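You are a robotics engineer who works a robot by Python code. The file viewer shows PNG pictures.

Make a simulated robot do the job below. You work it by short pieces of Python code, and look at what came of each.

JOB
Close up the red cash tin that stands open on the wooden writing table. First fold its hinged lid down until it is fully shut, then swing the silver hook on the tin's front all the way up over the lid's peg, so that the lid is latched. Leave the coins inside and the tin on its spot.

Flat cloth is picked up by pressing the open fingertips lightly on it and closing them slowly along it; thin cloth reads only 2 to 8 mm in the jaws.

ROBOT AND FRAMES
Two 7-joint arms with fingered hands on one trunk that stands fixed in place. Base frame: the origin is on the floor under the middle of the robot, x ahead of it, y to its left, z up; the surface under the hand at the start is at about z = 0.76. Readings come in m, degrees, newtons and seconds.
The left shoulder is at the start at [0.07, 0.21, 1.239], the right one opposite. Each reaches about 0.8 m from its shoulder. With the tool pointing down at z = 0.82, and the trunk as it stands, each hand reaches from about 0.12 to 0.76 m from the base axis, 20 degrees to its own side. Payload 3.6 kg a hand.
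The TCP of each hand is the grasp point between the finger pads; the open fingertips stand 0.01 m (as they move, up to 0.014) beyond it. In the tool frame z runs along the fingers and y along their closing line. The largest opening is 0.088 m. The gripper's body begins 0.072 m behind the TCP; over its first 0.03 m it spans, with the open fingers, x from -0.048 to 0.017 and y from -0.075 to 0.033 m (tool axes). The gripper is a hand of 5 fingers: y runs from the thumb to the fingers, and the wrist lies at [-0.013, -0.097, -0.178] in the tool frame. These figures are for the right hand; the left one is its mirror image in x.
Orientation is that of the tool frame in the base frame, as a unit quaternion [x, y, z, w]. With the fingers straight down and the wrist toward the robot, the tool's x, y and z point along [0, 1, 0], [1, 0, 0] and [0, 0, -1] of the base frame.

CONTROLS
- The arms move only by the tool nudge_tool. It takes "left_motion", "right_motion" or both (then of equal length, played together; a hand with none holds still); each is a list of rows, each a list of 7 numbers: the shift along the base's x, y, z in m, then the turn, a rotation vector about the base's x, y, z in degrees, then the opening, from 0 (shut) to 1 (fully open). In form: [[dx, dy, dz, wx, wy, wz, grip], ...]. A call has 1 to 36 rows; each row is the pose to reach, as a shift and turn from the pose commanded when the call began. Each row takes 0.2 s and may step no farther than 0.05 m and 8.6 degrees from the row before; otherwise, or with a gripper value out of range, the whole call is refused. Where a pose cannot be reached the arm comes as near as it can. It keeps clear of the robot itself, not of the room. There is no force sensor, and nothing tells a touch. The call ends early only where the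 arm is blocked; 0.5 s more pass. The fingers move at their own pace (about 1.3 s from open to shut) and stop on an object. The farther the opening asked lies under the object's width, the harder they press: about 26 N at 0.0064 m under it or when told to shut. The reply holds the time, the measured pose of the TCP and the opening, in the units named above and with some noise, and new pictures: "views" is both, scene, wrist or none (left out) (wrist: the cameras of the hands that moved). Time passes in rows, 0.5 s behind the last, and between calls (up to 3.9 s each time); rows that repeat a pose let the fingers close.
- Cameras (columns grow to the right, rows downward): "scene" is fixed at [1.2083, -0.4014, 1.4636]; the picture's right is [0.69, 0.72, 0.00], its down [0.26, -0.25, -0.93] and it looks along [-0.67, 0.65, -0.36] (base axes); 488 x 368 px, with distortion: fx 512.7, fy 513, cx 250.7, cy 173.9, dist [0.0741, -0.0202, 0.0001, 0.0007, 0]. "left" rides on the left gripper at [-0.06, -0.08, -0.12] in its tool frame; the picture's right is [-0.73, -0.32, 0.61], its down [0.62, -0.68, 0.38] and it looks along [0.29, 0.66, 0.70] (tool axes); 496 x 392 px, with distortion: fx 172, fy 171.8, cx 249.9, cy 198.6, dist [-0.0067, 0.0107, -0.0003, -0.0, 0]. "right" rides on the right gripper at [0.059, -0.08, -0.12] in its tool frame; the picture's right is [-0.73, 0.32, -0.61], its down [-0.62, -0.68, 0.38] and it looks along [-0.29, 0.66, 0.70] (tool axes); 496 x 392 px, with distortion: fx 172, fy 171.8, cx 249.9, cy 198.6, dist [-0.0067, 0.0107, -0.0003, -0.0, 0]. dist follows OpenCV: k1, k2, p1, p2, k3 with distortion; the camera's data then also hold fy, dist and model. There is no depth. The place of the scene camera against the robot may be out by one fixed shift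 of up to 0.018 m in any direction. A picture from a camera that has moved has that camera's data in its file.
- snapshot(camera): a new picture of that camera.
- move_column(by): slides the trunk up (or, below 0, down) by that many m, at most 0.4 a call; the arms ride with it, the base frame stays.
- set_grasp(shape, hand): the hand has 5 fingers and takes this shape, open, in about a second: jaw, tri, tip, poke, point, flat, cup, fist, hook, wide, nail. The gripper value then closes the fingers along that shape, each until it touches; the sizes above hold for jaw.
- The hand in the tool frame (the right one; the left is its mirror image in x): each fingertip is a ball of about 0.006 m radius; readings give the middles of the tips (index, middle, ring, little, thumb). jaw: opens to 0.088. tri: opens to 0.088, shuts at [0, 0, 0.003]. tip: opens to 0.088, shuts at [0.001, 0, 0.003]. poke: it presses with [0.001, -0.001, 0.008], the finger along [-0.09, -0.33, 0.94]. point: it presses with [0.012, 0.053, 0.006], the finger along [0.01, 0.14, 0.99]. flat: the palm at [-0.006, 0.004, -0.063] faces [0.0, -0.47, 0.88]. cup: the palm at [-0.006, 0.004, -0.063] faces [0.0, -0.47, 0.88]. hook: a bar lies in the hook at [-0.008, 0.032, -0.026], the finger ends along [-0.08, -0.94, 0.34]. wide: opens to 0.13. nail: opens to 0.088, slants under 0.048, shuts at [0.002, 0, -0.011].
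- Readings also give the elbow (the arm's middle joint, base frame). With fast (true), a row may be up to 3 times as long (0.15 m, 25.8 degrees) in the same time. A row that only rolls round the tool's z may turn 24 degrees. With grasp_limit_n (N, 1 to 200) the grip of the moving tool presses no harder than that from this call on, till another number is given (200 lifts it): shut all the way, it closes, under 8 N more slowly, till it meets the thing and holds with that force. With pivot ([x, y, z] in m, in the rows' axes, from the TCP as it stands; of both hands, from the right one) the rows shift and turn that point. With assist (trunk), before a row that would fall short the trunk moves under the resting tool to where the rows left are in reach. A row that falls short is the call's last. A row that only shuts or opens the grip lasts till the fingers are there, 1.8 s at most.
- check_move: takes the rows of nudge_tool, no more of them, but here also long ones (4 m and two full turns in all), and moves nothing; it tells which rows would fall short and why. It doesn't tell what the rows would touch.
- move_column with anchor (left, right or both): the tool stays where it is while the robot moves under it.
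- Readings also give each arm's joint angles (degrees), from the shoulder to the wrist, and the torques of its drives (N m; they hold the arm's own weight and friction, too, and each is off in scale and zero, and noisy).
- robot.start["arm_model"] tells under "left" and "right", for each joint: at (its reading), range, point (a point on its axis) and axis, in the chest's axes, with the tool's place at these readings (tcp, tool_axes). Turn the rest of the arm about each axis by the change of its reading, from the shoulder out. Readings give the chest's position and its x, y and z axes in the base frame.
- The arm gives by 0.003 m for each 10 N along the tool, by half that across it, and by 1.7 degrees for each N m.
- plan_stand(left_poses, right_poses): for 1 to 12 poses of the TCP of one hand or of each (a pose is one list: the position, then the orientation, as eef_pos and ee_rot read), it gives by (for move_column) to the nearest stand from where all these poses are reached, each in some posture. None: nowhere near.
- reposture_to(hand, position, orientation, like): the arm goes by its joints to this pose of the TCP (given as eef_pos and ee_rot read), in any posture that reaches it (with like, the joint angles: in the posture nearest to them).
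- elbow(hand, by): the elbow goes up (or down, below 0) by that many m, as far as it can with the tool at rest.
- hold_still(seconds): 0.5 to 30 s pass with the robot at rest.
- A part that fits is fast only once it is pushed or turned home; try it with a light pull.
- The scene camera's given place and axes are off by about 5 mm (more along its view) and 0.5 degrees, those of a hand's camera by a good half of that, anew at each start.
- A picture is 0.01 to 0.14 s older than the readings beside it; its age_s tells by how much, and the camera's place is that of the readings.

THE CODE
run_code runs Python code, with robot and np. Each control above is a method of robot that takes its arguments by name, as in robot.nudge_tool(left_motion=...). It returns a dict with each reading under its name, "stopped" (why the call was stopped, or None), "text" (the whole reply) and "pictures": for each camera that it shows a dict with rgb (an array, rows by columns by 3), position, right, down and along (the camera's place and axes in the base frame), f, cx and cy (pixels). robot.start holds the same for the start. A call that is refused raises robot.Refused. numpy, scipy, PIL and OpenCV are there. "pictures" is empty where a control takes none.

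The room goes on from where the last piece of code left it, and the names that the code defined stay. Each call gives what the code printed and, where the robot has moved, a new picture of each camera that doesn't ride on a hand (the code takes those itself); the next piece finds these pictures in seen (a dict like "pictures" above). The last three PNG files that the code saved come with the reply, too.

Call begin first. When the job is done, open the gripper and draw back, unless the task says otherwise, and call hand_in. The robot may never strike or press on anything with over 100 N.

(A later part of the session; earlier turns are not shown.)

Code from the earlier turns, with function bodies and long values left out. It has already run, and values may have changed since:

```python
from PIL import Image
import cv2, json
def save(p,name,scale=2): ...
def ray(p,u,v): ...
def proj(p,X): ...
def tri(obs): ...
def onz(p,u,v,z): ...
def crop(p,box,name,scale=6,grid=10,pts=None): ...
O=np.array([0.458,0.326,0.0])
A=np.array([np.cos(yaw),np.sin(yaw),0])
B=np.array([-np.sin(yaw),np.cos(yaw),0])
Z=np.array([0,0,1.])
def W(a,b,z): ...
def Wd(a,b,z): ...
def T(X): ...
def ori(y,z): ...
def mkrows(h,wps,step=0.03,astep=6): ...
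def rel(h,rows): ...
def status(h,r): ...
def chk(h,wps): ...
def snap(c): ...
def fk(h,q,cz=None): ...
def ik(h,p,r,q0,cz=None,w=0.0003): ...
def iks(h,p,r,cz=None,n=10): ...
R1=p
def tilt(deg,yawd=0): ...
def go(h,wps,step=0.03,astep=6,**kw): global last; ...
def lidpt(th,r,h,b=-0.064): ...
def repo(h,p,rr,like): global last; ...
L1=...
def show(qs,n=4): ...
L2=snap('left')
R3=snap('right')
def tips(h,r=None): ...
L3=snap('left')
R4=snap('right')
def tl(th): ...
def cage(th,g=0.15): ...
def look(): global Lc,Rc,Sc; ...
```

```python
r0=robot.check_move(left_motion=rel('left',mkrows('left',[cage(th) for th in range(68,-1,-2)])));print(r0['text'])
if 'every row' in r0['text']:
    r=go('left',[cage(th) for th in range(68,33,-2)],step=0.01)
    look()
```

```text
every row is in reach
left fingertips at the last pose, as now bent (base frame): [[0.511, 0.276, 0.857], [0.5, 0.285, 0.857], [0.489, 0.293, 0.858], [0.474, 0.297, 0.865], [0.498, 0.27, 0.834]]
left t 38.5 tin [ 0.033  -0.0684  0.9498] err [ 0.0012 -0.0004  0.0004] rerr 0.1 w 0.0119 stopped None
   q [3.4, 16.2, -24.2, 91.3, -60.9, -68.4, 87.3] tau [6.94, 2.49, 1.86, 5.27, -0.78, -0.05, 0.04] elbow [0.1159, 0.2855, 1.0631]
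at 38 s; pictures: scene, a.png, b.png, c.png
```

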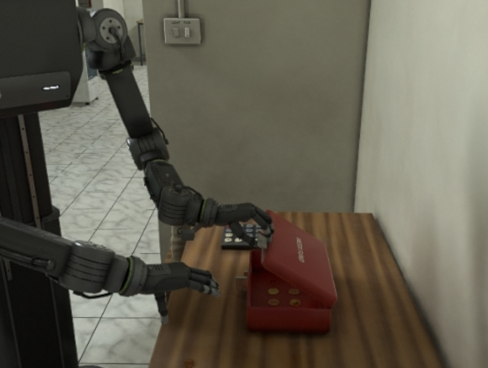

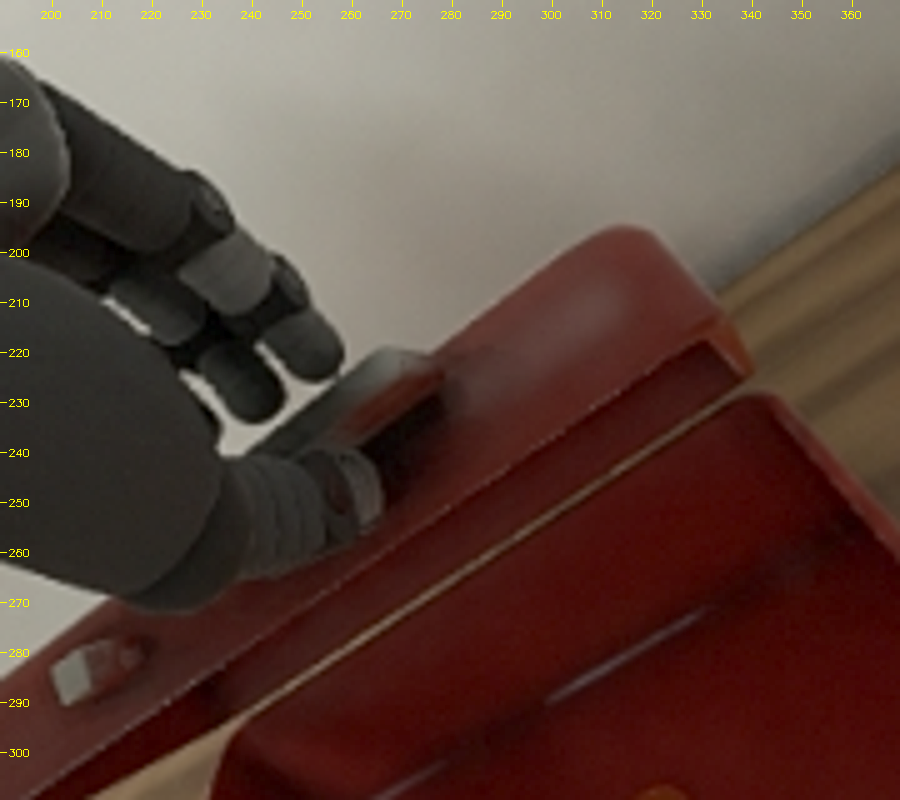

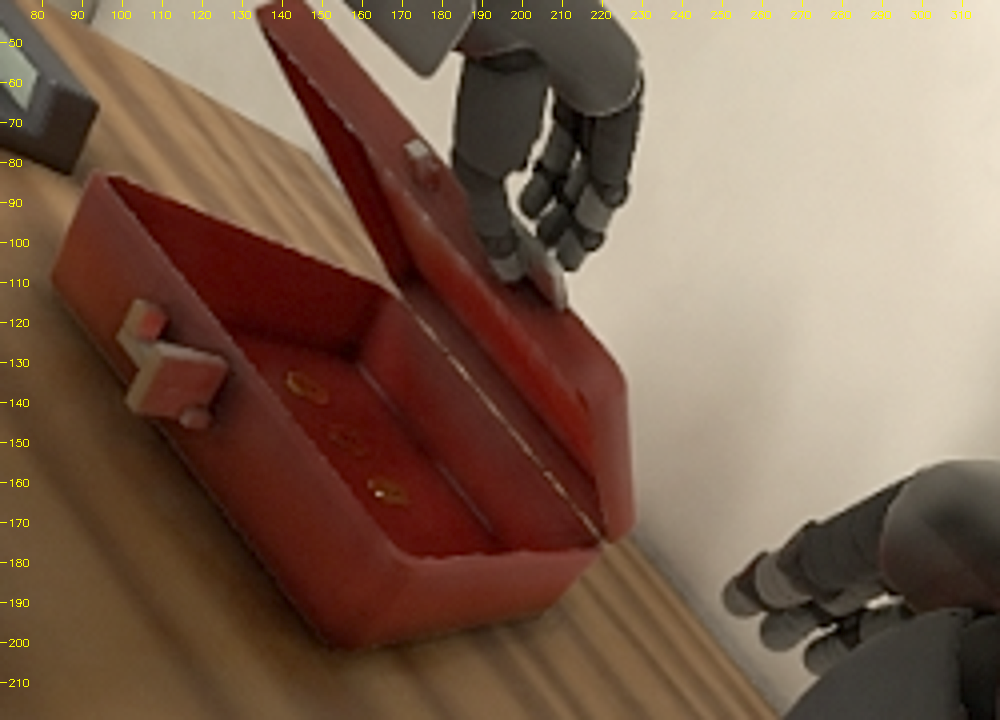

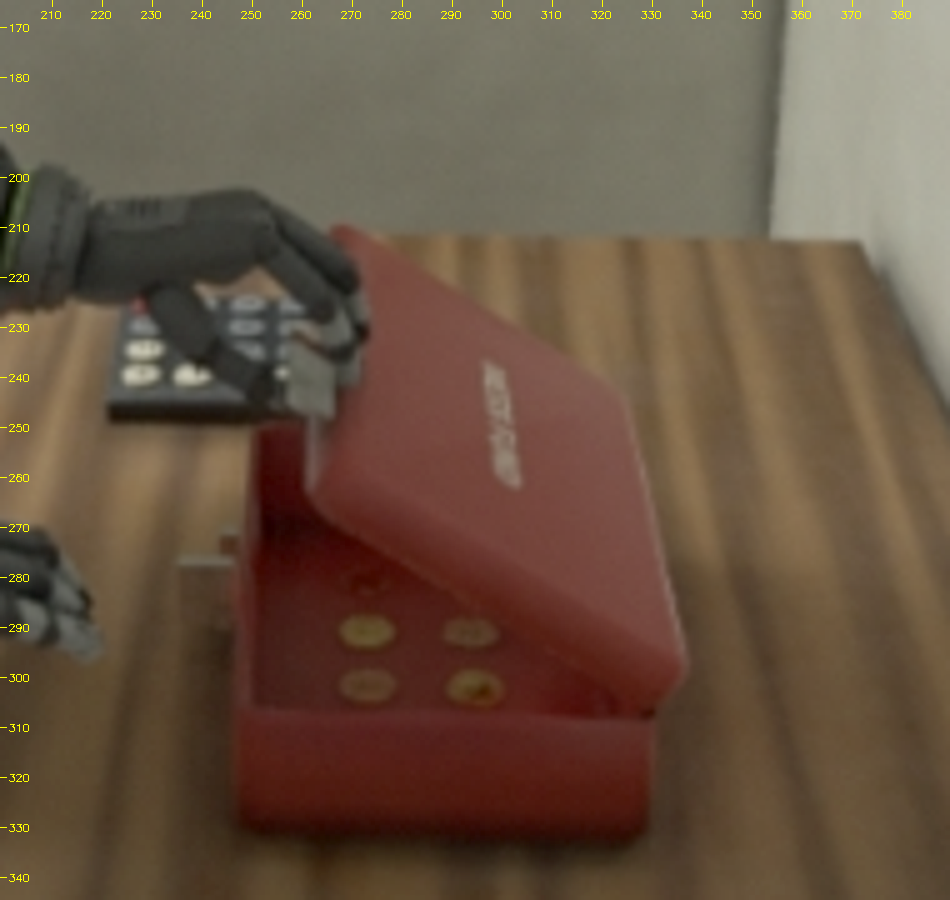

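```python
r=go('left',[cage(th) for th in np.arange(32.5,7,-1.5)],step=0.01)
print(T(tips('left')))
look()
```

```text
left t 42.3 tin [-0.0041 -0.0686  0.875 ] err [-0.0003 -0.0006  0.0006] rerr 0.1 w 0.0126 stopped None
   q [6.6, 8.5, -32.2, 59.6, -90.6, -74.8, 121.1] tau [7.66, -0.11, 0.54, 4.35, -0.75, -0.43, 0.02] elbow [0.1314, 0.2393, 1.0583]
[[ 0.0059 -0.073   0.8828]
 [ 0.0054 -0.0592  0.8837]
 [ 0.0032 -0.046   0.8864]
 [-0.0041 -0.0321  0.8929]
 [-0.0093 -0.0691  0.8619]]
at 42 s; pictures: scene, a.png, b.png, c.png
```

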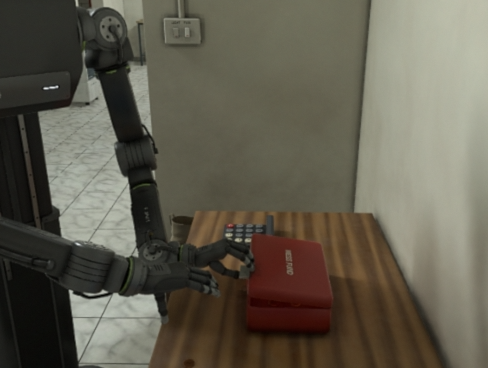

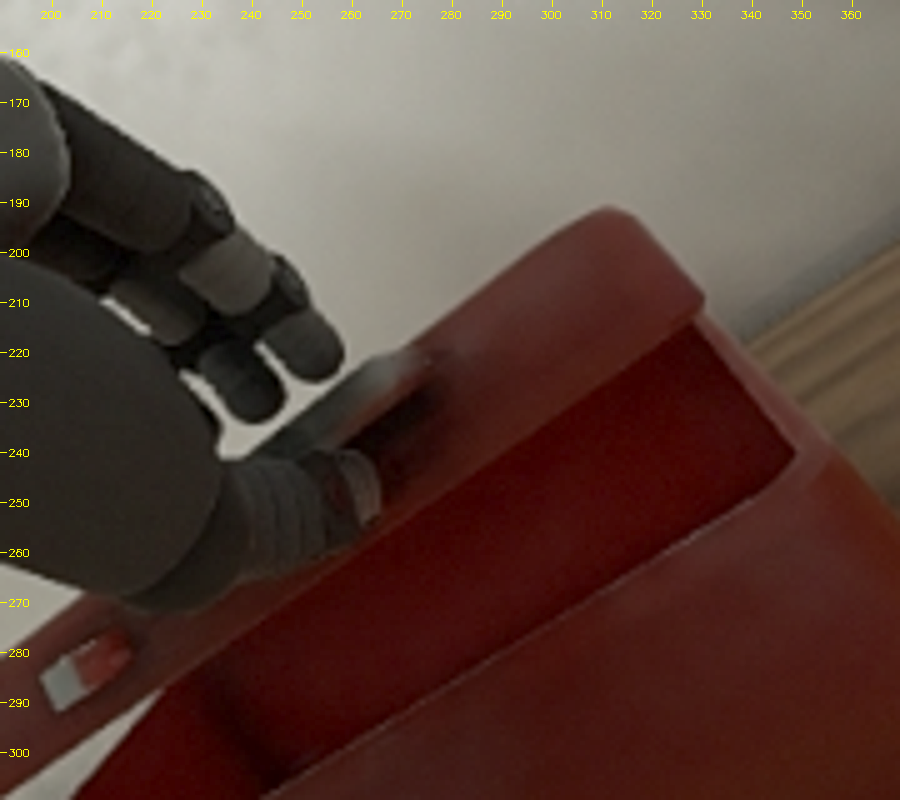

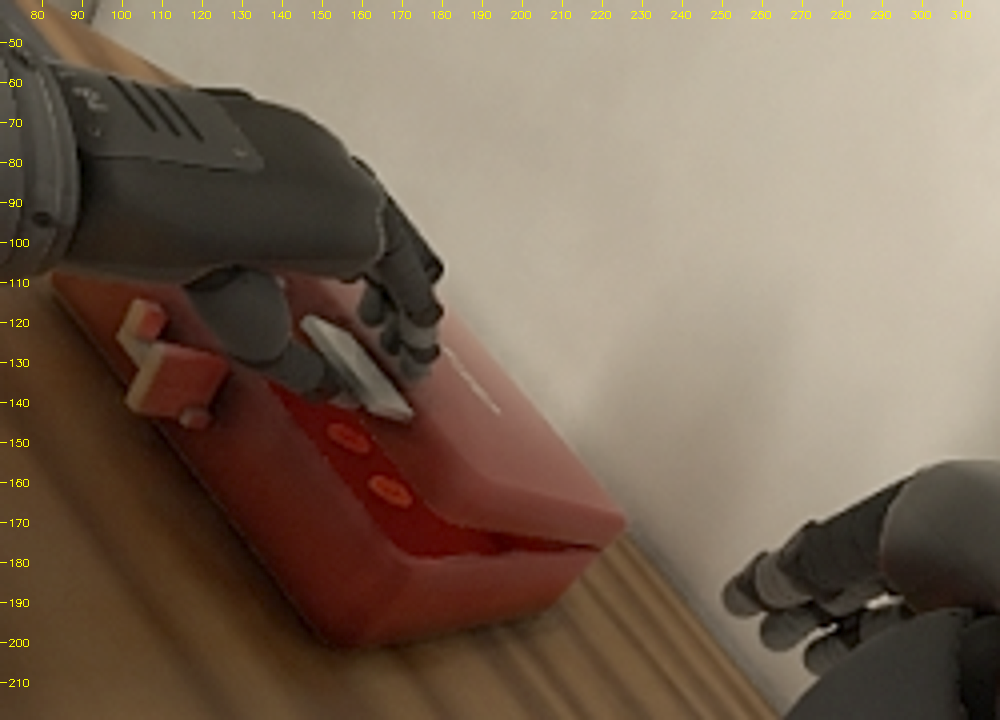

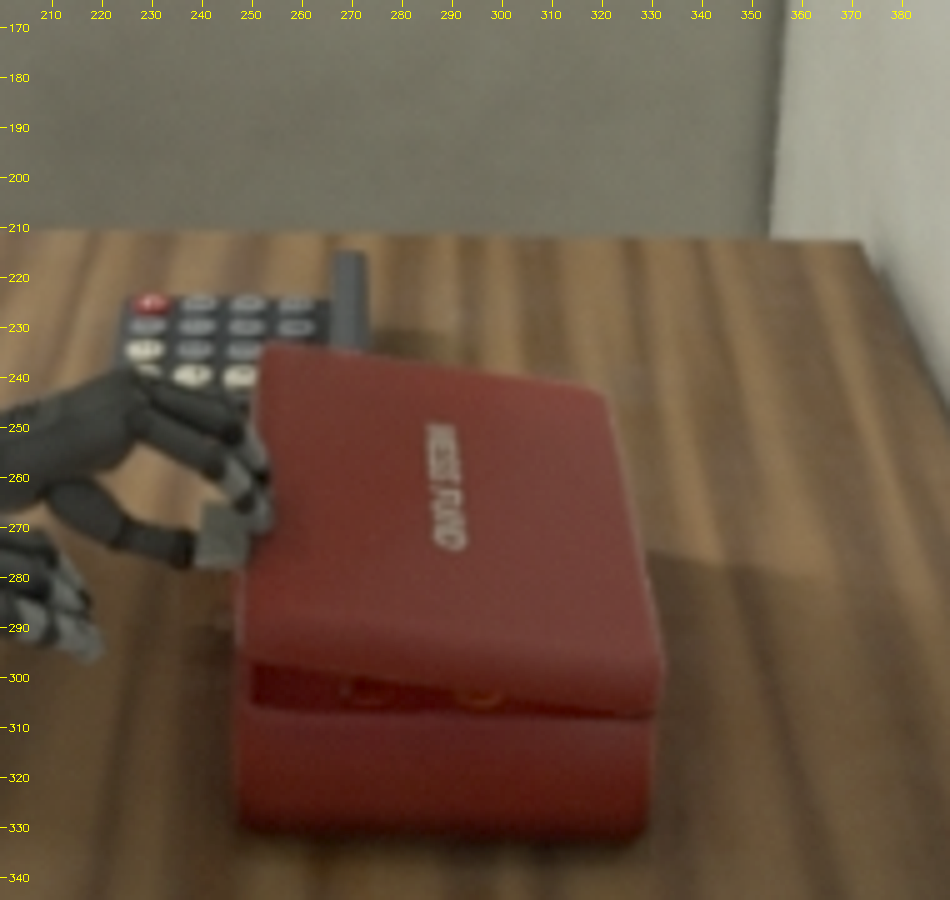

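```python
r=go('left',[cage(th) for th in np.arange(7.5,-0.6,-1.0)],step=0.01)
print(T(tips('left')))
look()
```

```text
left t 44.6 tin [-0.0074 -0.0678  0.845 ] err [ 0.0005  0.0002 -0.0004] rerr 0.3 w 0.0121 stopped None
   q [14.9, 2.6, -35.8, 33.6, -96.7, -81.6, 138.1] tau [7.76, -1.09, 0.45, 2.97, -0.38, -0.36, 0.03] elbow [0.1727, 0.205, 1.0696]
[[ 0.0028 -0.0726  0.8543]
 [ 0.0012 -0.0585  0.8546]
 [-0.0012 -0.0453  0.857 ]
 [-0.009  -0.0313  0.8628]
 [-0.0108 -0.0677  0.8331]]
at 45 s; pictures: scene, a.png, b.png, c.png
```

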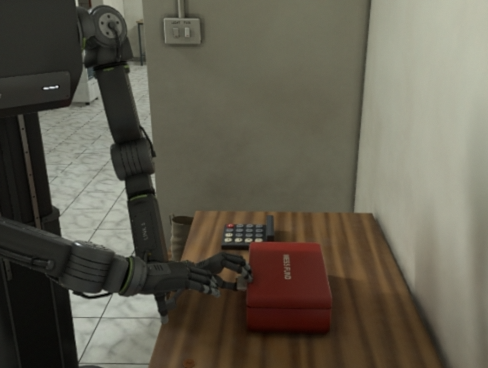

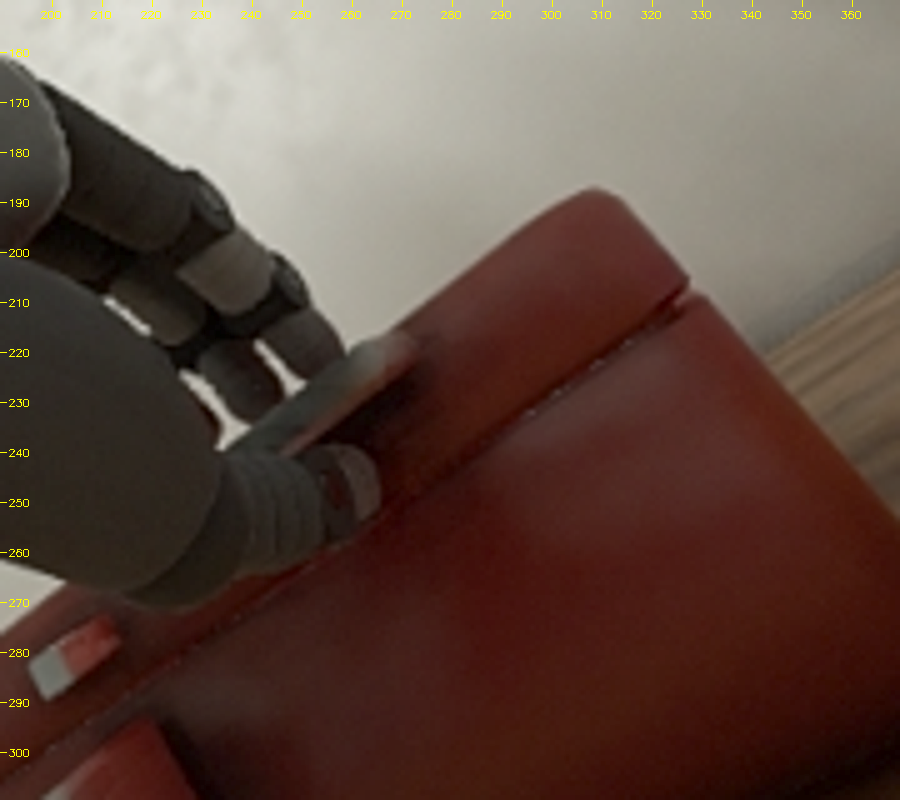

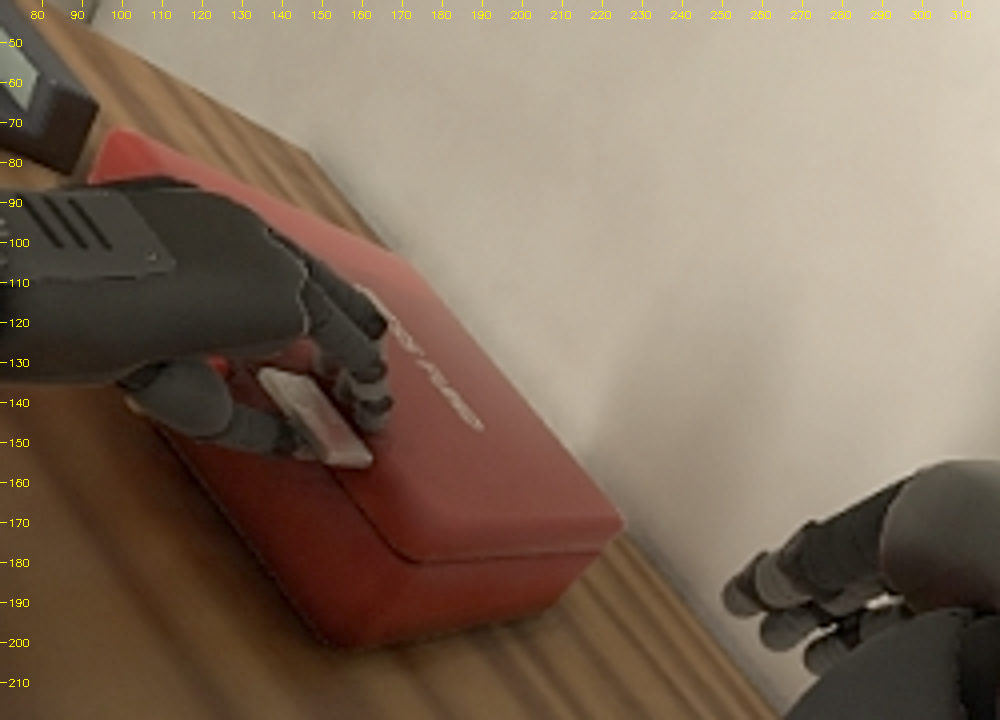

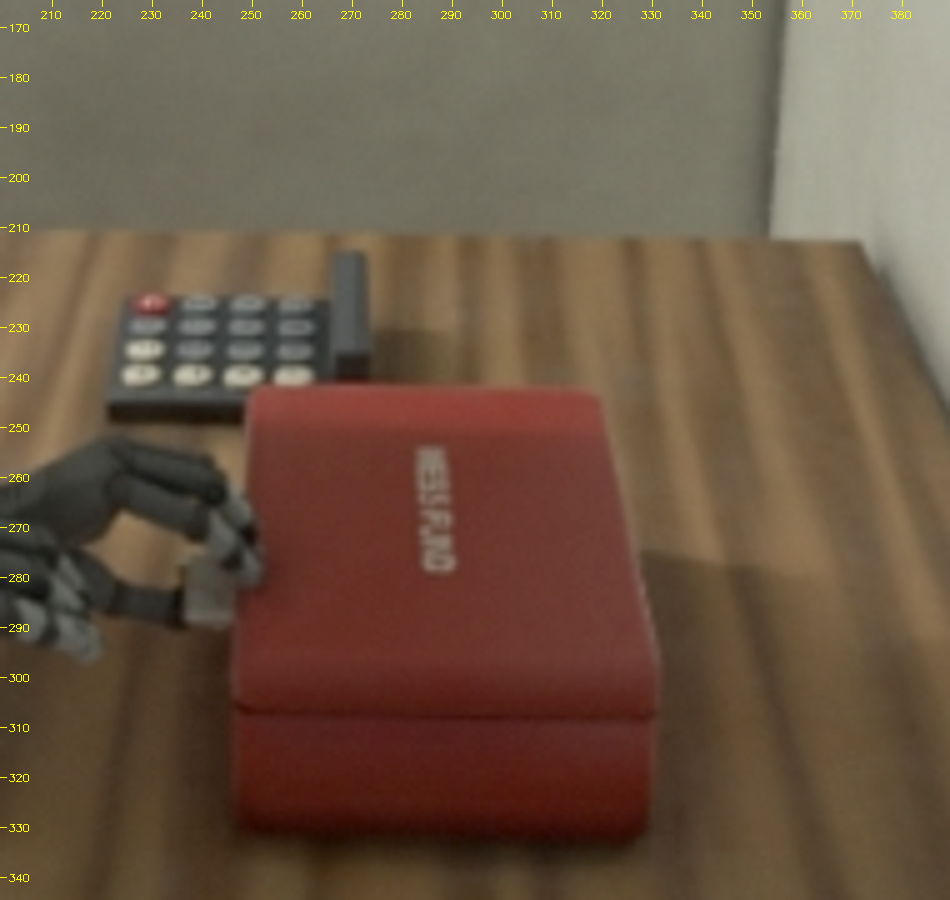

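```python
r=go('left',[(None,None,.3)])
r=go('left',[(W(-0.045,-0.068,0.853),tilt(58),.3),(W(-0.06,-0.068,0.88),tilt(50),.3)],step=0.01)
r=robot.move_column(by=-0.12,anchor='both');last=r
status('left',r);status('right',r);print(r['chest position'])
Lc=snap('left');Rc=snap('right');save(Lc,'a.png');save(Rc,'b.png')
```

```text
left t 45.3 tin [-0.0075 -0.0677  0.8446] err [ 0.0005  0.0003 -0.0008] rerr 0.3 w 0.0255 stopped None
   q [14.9, 2.6, -35.8, 33.7, -96.6, -81.6, 138.0] tau [7.58, -0.07, 0.16, 3.14, -0.54, -0.54, 0.08] elbow [0.1727, 0.205, 1.0696]
left t 47.4 tin [-0.0605 -0.0667  0.8805] err [-0.0005  0.0013  0.0005] rerr 0.3 w 0.026 stopped None
   q [-4.1, 2.9, -25.0, 74.3, -93.4, -70.0, 110.7] tau [4.3, -1.51, 0.24, 4.94, -0.67, -0.22, 0.04] elbow [0.0726, 0.2152, 1.0525]
left t 49.8 tin [-0.06   -0.0668  0.881 ] err [-0.      0.0012  0.001 ] rerr 0.3 w 0.026 stopped None
   q [-10.0, 3.3, -22.4, 104.3, -85.9, -67.9, 84.6] tau [4.23, -1.2, -0.29, 5.15, -0.84, -0.02, 0.1] elbow [0.0426, 0.2159, 0.9329]
right t 49.8 tin [-0.1013 -0.2705  0.9328] err [-0.0013 -0.0005  0.0028] rerr 0.3 w 0.0879 stopped None
   q [49.9, 18.4, -58.8, 74.8, 85.7, -39.7, -42.1] tau [14.31, 0.57, 6.14, 3.52, 0.23, 0.39, 0.08] elbow [0.3065, -0.2839, 1.0597]
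[0.0029, 0.0001, 1.2386]
at 50 s; pictures: scene, a.png, b.png
```

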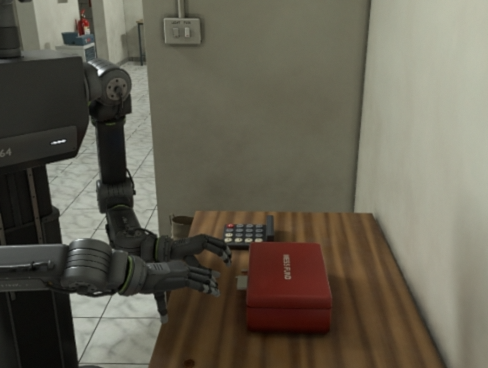

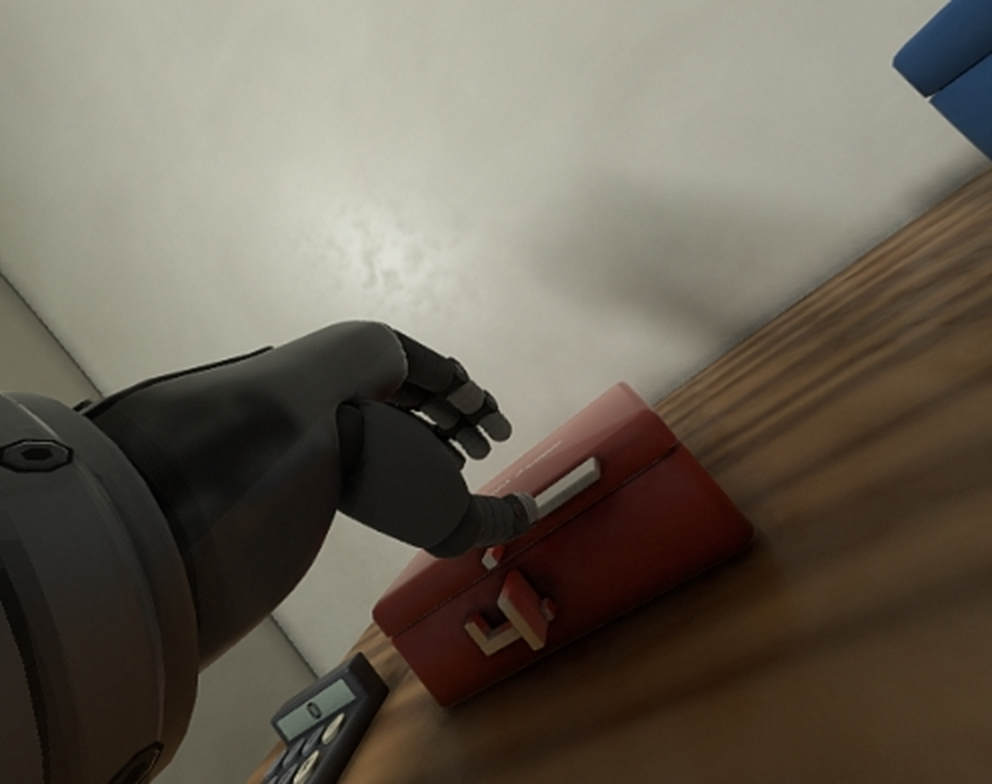

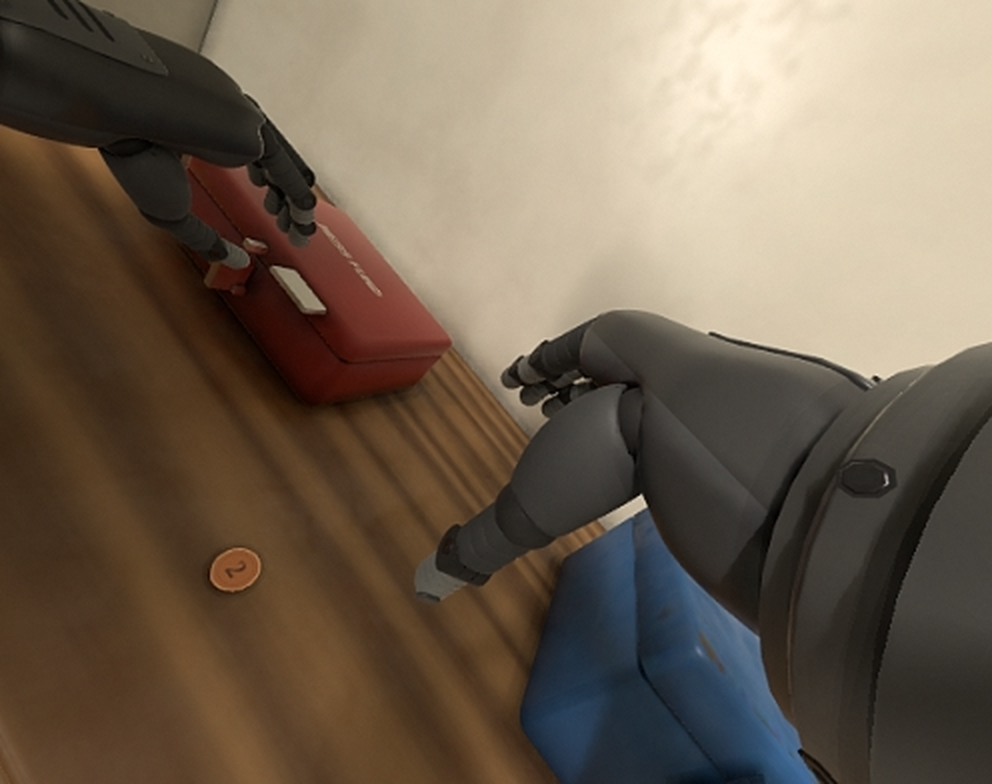

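```python
V={'v0':Lc}
r=go('left',[(W(-0.06,0.07,0.88),tilt(50),0.3),(W(-0.04,0.08,0.825),tilt(48),0.3)],step=0.02)
V['v1']=snap('left')
r=go('left',[(W(-0.05,0.09,0.88),tilt(35),0.3),(W(0.02,0.11,0.885),tilt(25),0.3)],step=0.02)
V['v2']=snap('left')
def cropat(p,X,half,name,scale=10,pts=None):
    u,v=proj(p,X)[0];u=int(u);v=int(v)
    crop(p,(u-half,v-half,u+half,v+half),name,scale,5 if scale>=8 else 10,pts)
for k,n in zip(['v0','v1','v2'],'abc'):
    cropat(V[k],W(-0.015,0.012,0.812),35 if k=='v0' else 48,n+'.png',12 if k=='v0' else 10);print(T(V[k]['position']))
```

```text
left t 52.4 tin [-0.0388  0.0801  0.8246] err [ 0.0012  0.0001 -0.0004] rerr 0.2 w 0.026 stopped None
   q [-27.8, 18.1, -12.1, 107.9, -81.5, -61.9, 102.5] tau [0.76, 2.97, 1.33, 4.87, -0.68, -0.14, 0.03] elbow [-0.0419, 0.2995, 0.9643]
left t 55.0 tin [0.0213 0.1104 0.8849] err [ 0.0013  0.0004 -0.0001] rerr 0.2 w 0.026 stopped None
   q [-25.6, 30.3, 5.1, 126.0, -25.3, -66.9, 66.6] tau [2.23, 5.4, 2.62, 4.5, -0.7, 0.17, 0.05] elbow [-0.0176, 0.367, 0.9911]
[-0.2031 -0.127   0.8968]
[-0.1812  0.0209  0.8443]
[-0.1022  0.0504  0.9588]
at 55 s; pictures: scene, a.png, b.png, c.png
```

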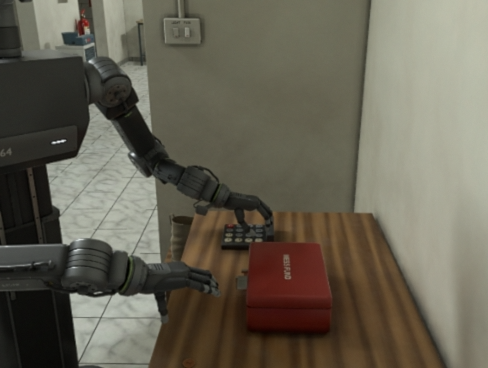

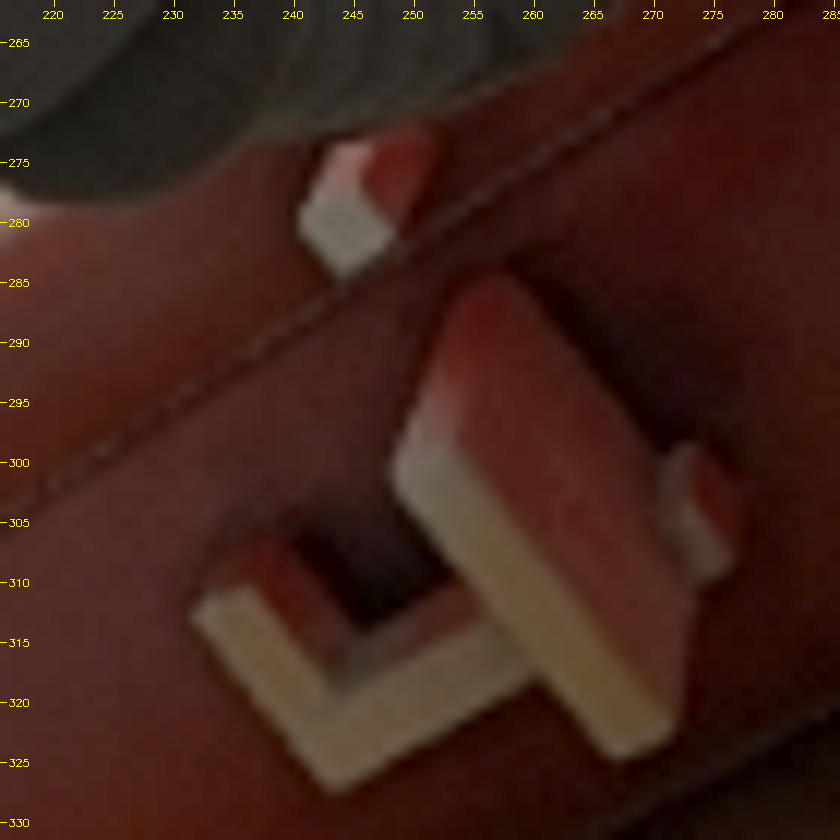

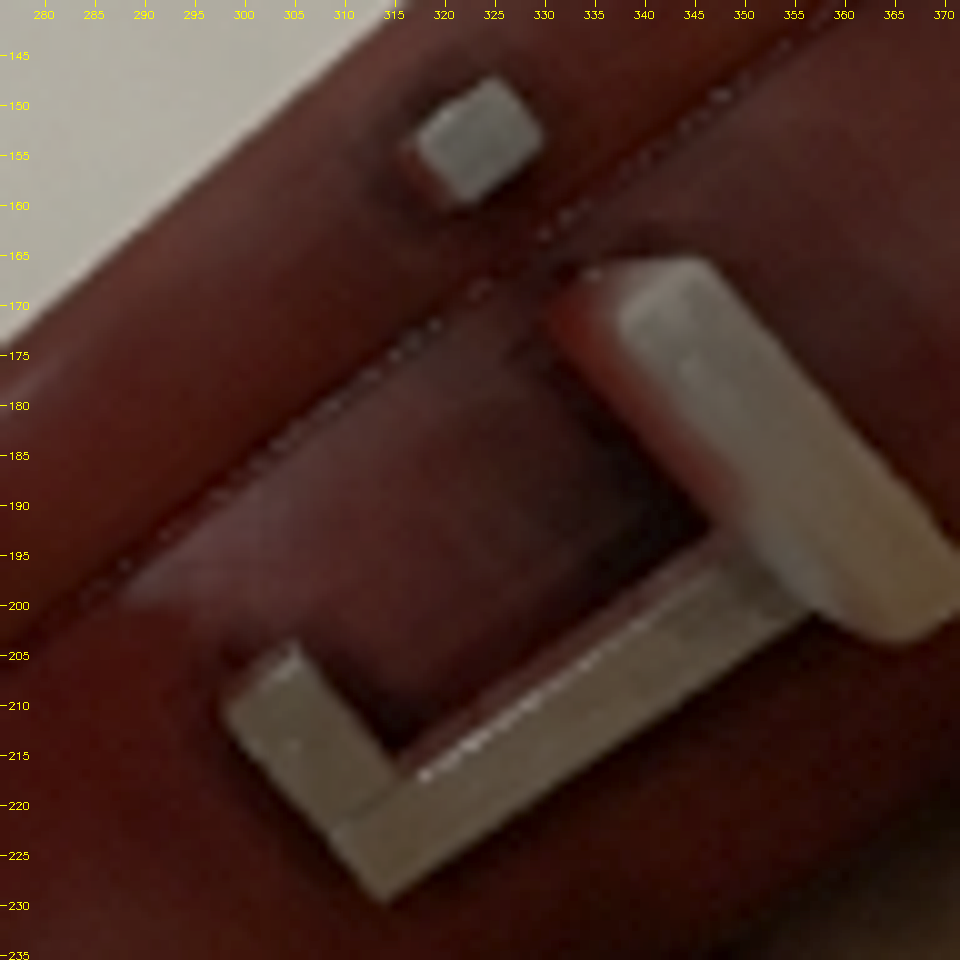

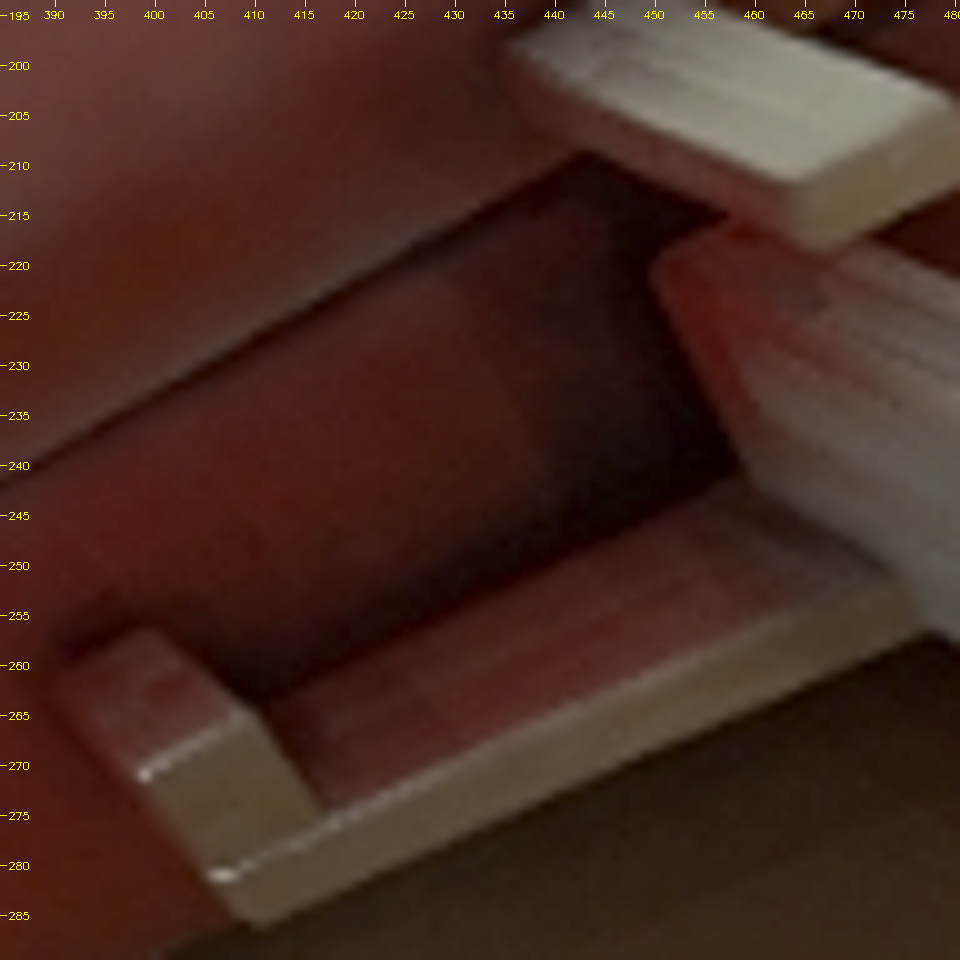

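```python
v0,v1,v2=V['v0'],V['v1'],V['v2']
for k,o in {'Lcorner':[(v0,243.5,327.5),(v1,313.8,230),(v2,410.5,286.5)],
'noseTL':[(v0,231.5,312.5),(v1,297.5,210.5),(v2,398.7,271)],
'noseTR':[(v0,236,310),(v1,305,204.5),(v2,409,264.5)],
'noseTLback':[(v0,234.5,307.5),(v2,389.5,261)],
'wingTL':[(v0,248,300.5),(v1,337,171.5)],
'wingBL':[(v0,267,325),(v1,365,204)],
'peg':[(v0,244.5,280),(v1,323.5,153.5),(v2,472.5,211)],
'tail':[(v0,275.5,308),(R3,116.5,146)]}.items():
    X,e=tri(o);print(k,T(X),e)
def rect(p,a,name=None,brange=(0.075,-0.06),zrange=(0.87,0.755),res=0.00015,pts=None):
    bs=np.arange(brange[0],brange[1],-res);zs=np.arange(zrange[0],zrange[1],-res)
    bb,zz=np.meshgrid(bs,zs)
    X=O+a*A+bb.reshape(-1,1)*B+zz.reshape(-1,1)*Z
    uv=proj(p,X).reshape(*bb.shape,2).astype(np.float32)
    im=cv2.remap(np.array(p['rgb']).astype(np.uint8),uv[...,0],uv[...,1],cv2.INTER_CUBIC)
    im=np.clip(255*(im/255.)**0.6,0,255).astype(np.uint8).copy()
    for b in np.arange(-0.2,0.2,0.01):
        x=int((brange[0]-b)/res);cv2.line(im,(x,0),(x,10),(255,255,0),1);cv2.putText(im,'%d'%round(b*1000),(x-10,24),0,0.4,(255,255,0))
    for z in np.arange(0.7,1.0,0.01):
        y=int((zrange[0]-z)/res);cv2.line(im,(0,y),(10,y),(255,255,0),1);cv2.putText(im,'%d'%round(z*1000),(12,y+4),0,0.4,(255,255,0))
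    if name: Image.fromarray(im).save(name)
    return im
rect(v1,-0.016,'a.png');rect(v0,-0.016,'b.png');rect(R3,-0.016,'c.png');
```

```text
Lcorner [-0.0224  0.0424  0.7897] [0.0011, 0.0009, 0.0014]
noseTL [-0.0227  0.0422  0.8131] [0.0013, 0.0012, 0.0014]
noseTR [-0.0223  0.0342  0.8131] [0.0016, 0.0011, 0.0015]
noseTLback [-0.0144  0.0415  0.8139] [0.0011, 0.0011]
wingTL [-0.0404 -0.0008  0.8221] [0.0011, 0.0011]
wingBL [-0.0414 -0.0006  0.7904] [0.0005, 0.0005]
peg [-0.0259 -0.0046  0.8384] [0.0011, 0.0013, 0.0012]
tail [-0.0082 -0.0005  0.7827] [0.0002, 0.0002]
at 55 s; pictures: a.png, b.png, c.png
```

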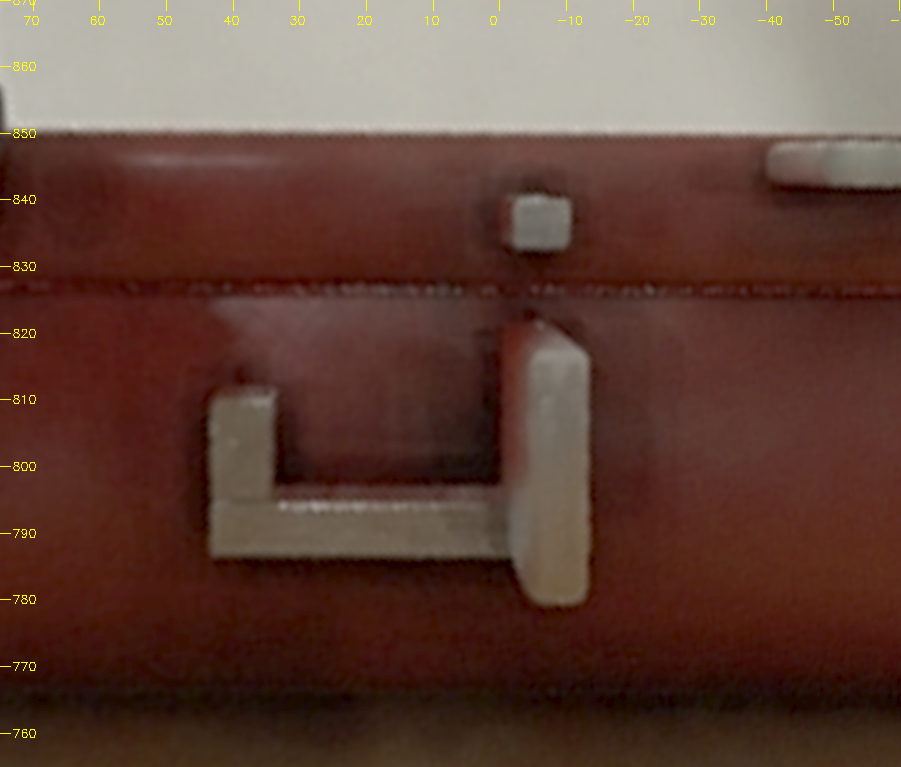

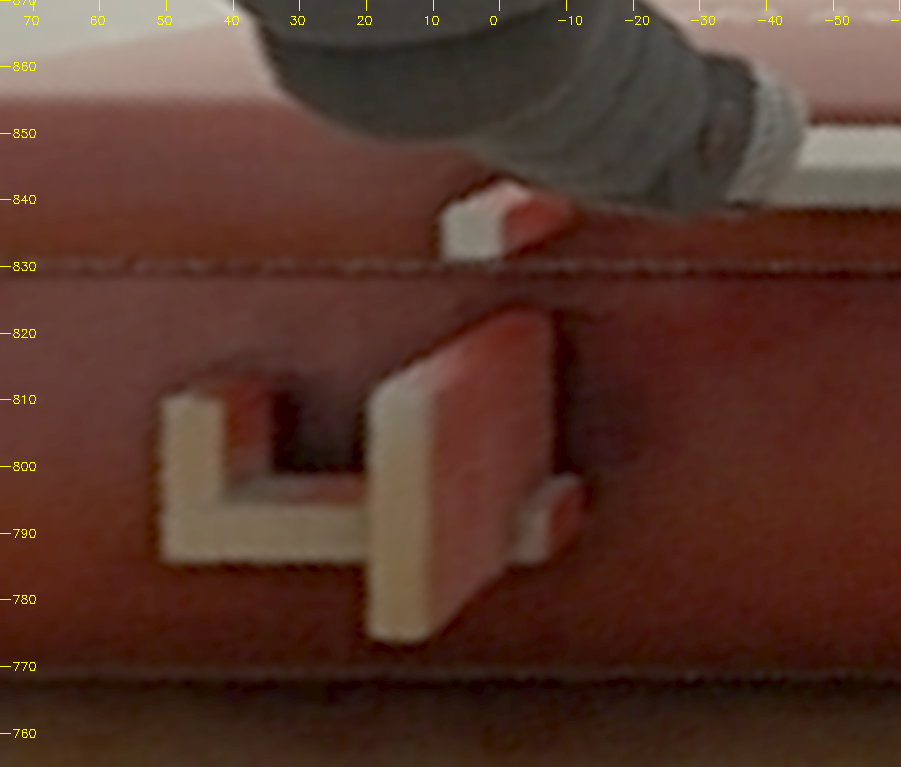

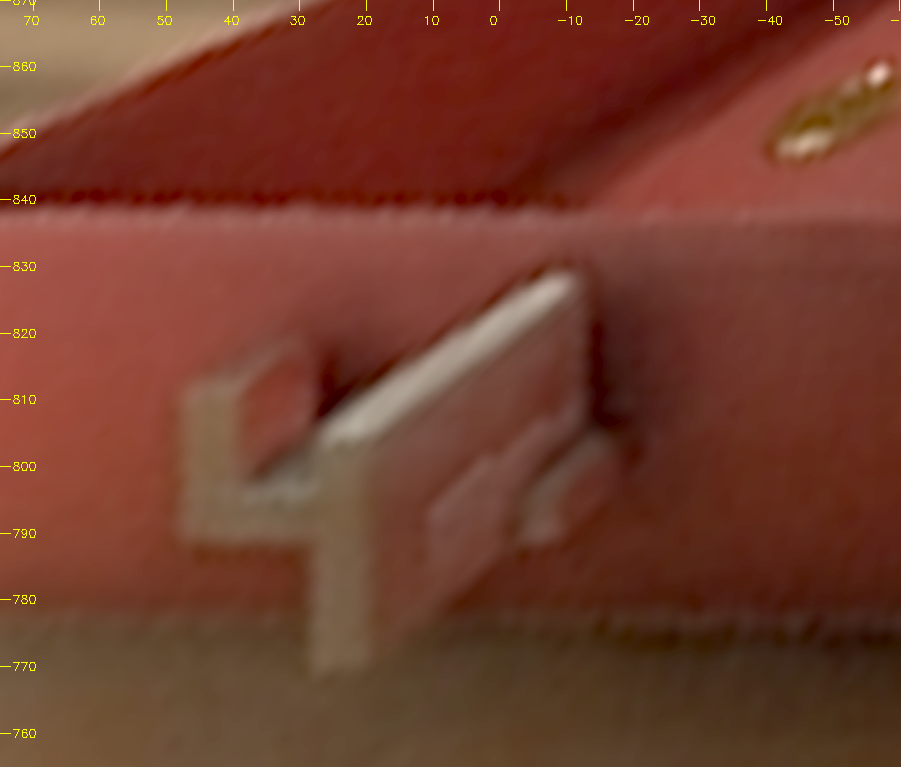

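```python
r=go('left',[(W(-0.06,0.03,0.90),tilt(35),1)],step=0.02)
r=robot.set_grasp(shape='poke',hand='left');last=r
print(r['left_fingertips'],r['left_width'])
wr=[(W(-0.04,-0.20,0.90),tilt(25,30),1)]
chk('right',wr)
Lc=snap('left');Rc=snap('right');save(Lc,'a.png');save(Rc,'b.png');crop(snap('scene'),(130,170,320,340),'c.png',5,10)
```

```text
left t 56.8 tin [-0.0575  0.0291  0.8991] err [ 0.0025 -0.0009 -0.0009] rerr 0.3 w 0.0822 stopped None
   q [-22.9, 11.3, -11.5, 128.8, -57.9, -68.7, 66.4] tau [1.12, 1.95, 0.72, 5.54, -0.61, 0.28, 0.1] elbow [-0.0215, 0.2666, 0.9494]
[[-0.0012, 0.003, 0.0029], [0.0082, -0.0029, -0.0337], [0.0209, -0.0045, -0.0413], [0.0318, -0.0068, -0.0468], [-0.0088, 0.0026, -0.032]] 0.0
every row is in reach
right fingertips at the last pose, as now bent (base frame): [[0.578, 0.2, 0.92], [0.592, 0.198, 0.92], [0.605, 0.193, 0.922], [0.615, 0.182, 0.936], [0.559, 0.112, 0.879]]
at 58 s; pictures: scene, a.png, b.png, c.png
```

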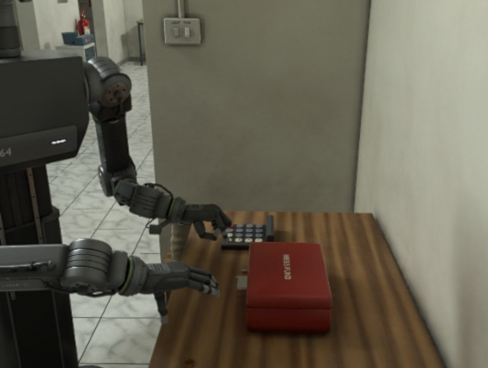

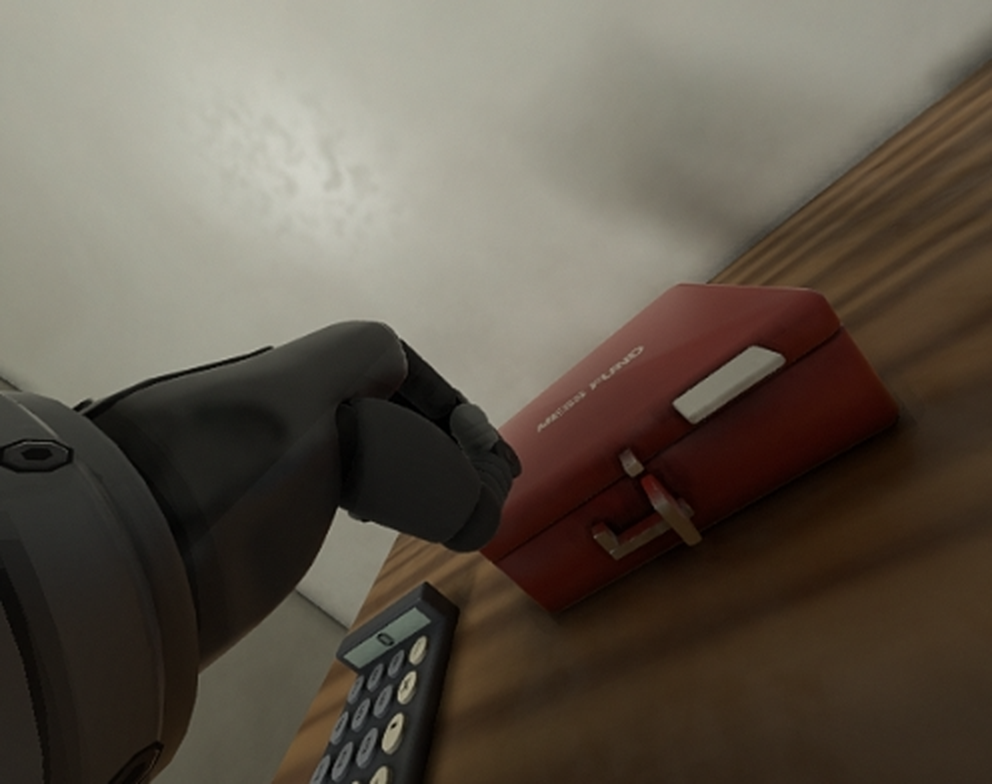

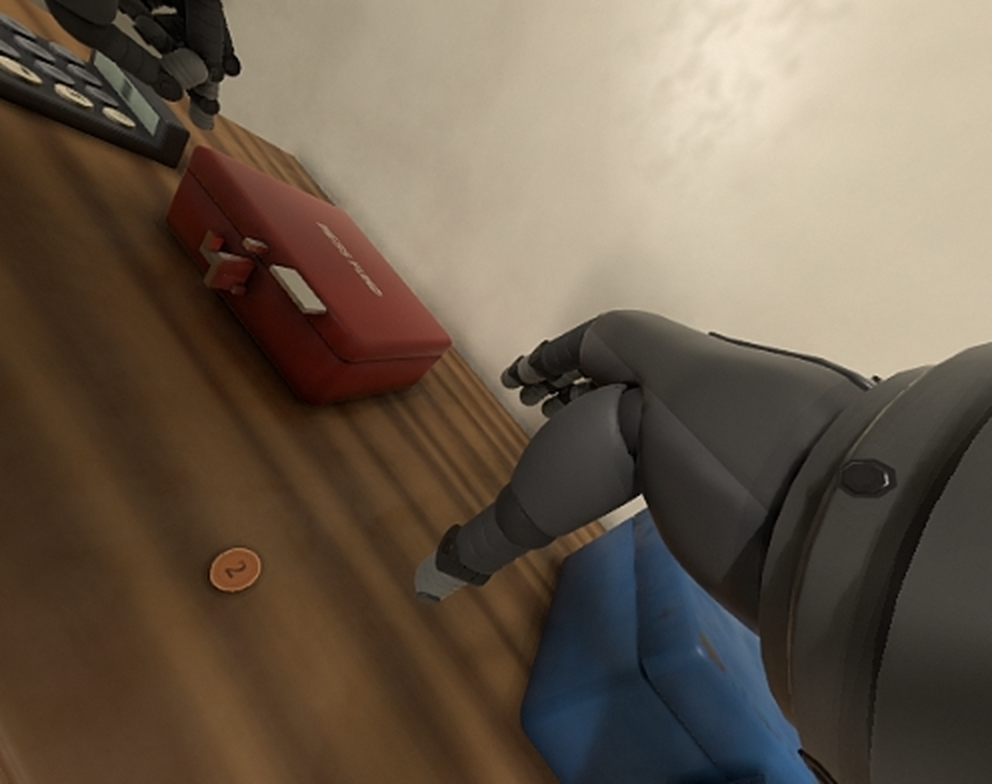

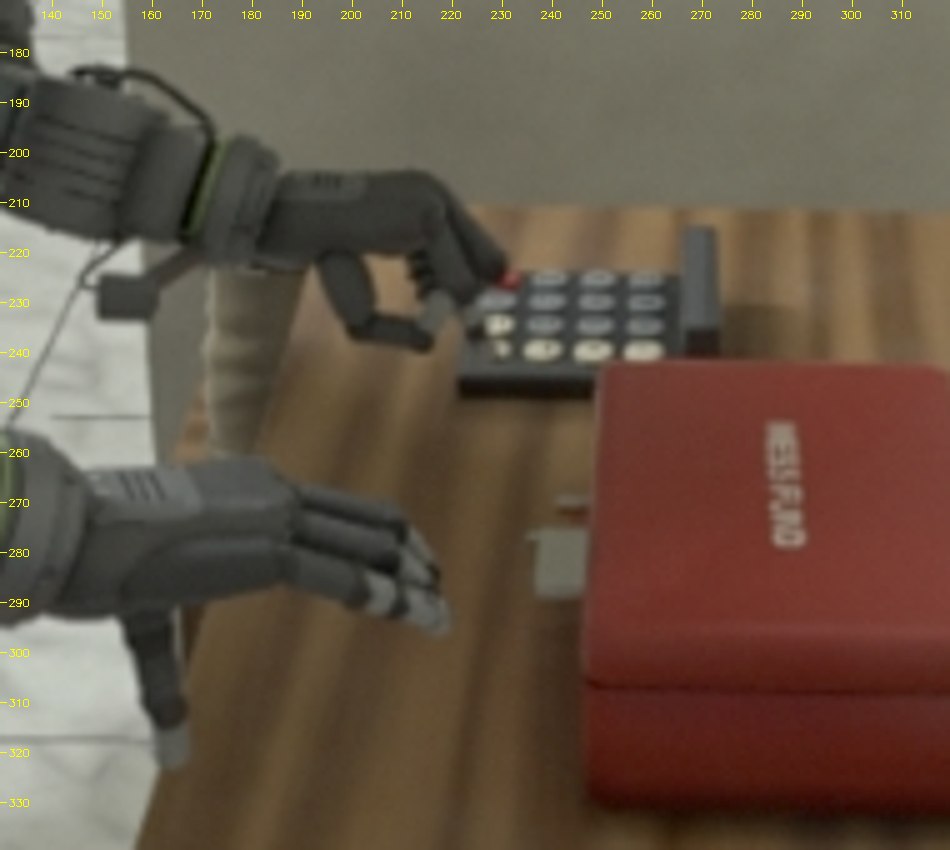

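```python
r=go('left',[(W(-0.11,0.02,0.88),tilt(25),None)],step=0.02)
r=robot.set_grasp(shape='point',hand='left');last=r
print(r['left_fingertips'],r['left_width'],T(tips('left')))
r=go('right',wr,step=0.02)
Lc=snap('left');Rc=snap('right');crop(Lc,(160,120,400,320),'a.png',4,10,tips('left'));crop(Rc,(0,0,300,240),'b.png',3,20,tips('left'));crop(snap('scene'),(130,170,320,340),'c.png',5,10)
```

```text
left t 59.7 tin [-0.1121  0.0192  0.879 ] err [-0.0021 -0.0008 -0.001 ] rerr 0.0 w 0.0 stopped None
   q [-25.6, 6.1, -15.5, 131.6, -55.3, -73.4, 62.0] tau [1.23, -0.2, 0.18, 5.66, -0.58, 0.23, 0.06] elbow [-0.0357, 0.2341, 0.9514]
[[-0.0114, 0.0511, 0.0009], [0.0077, -0.0064, -0.0461], [0.0212, -0.0092, -0.0475], [0.0311, -0.0088, -0.051], [-0.0153, 0.0274, -0.0233]] 0.0 [[-0.0636  0.0077  0.9008]
 [-0.1355  0.0269  0.9191]
 [-0.1386  0.0404  0.9192]
 [-0.1397  0.0503  0.9225]
 [-0.0953  0.0039  0.9127]]
right t 62.9 tin [-0.0407 -0.2016  0.9022] err [-0.0007 -0.0016  0.0022] rerr 0.5 w 0.0879 stopped None
   q [50.8, 1.7, -59.3, 55.9, 87.9, -39.1, -54.0] tau [13.91, -1.82, 4.22, 4.03, 0.24, 0.44, 0.14] elbow [0.3209, -0.1921, 1.0558]
at 63 s; pictures: scene, a.png, b.png, c.png
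```

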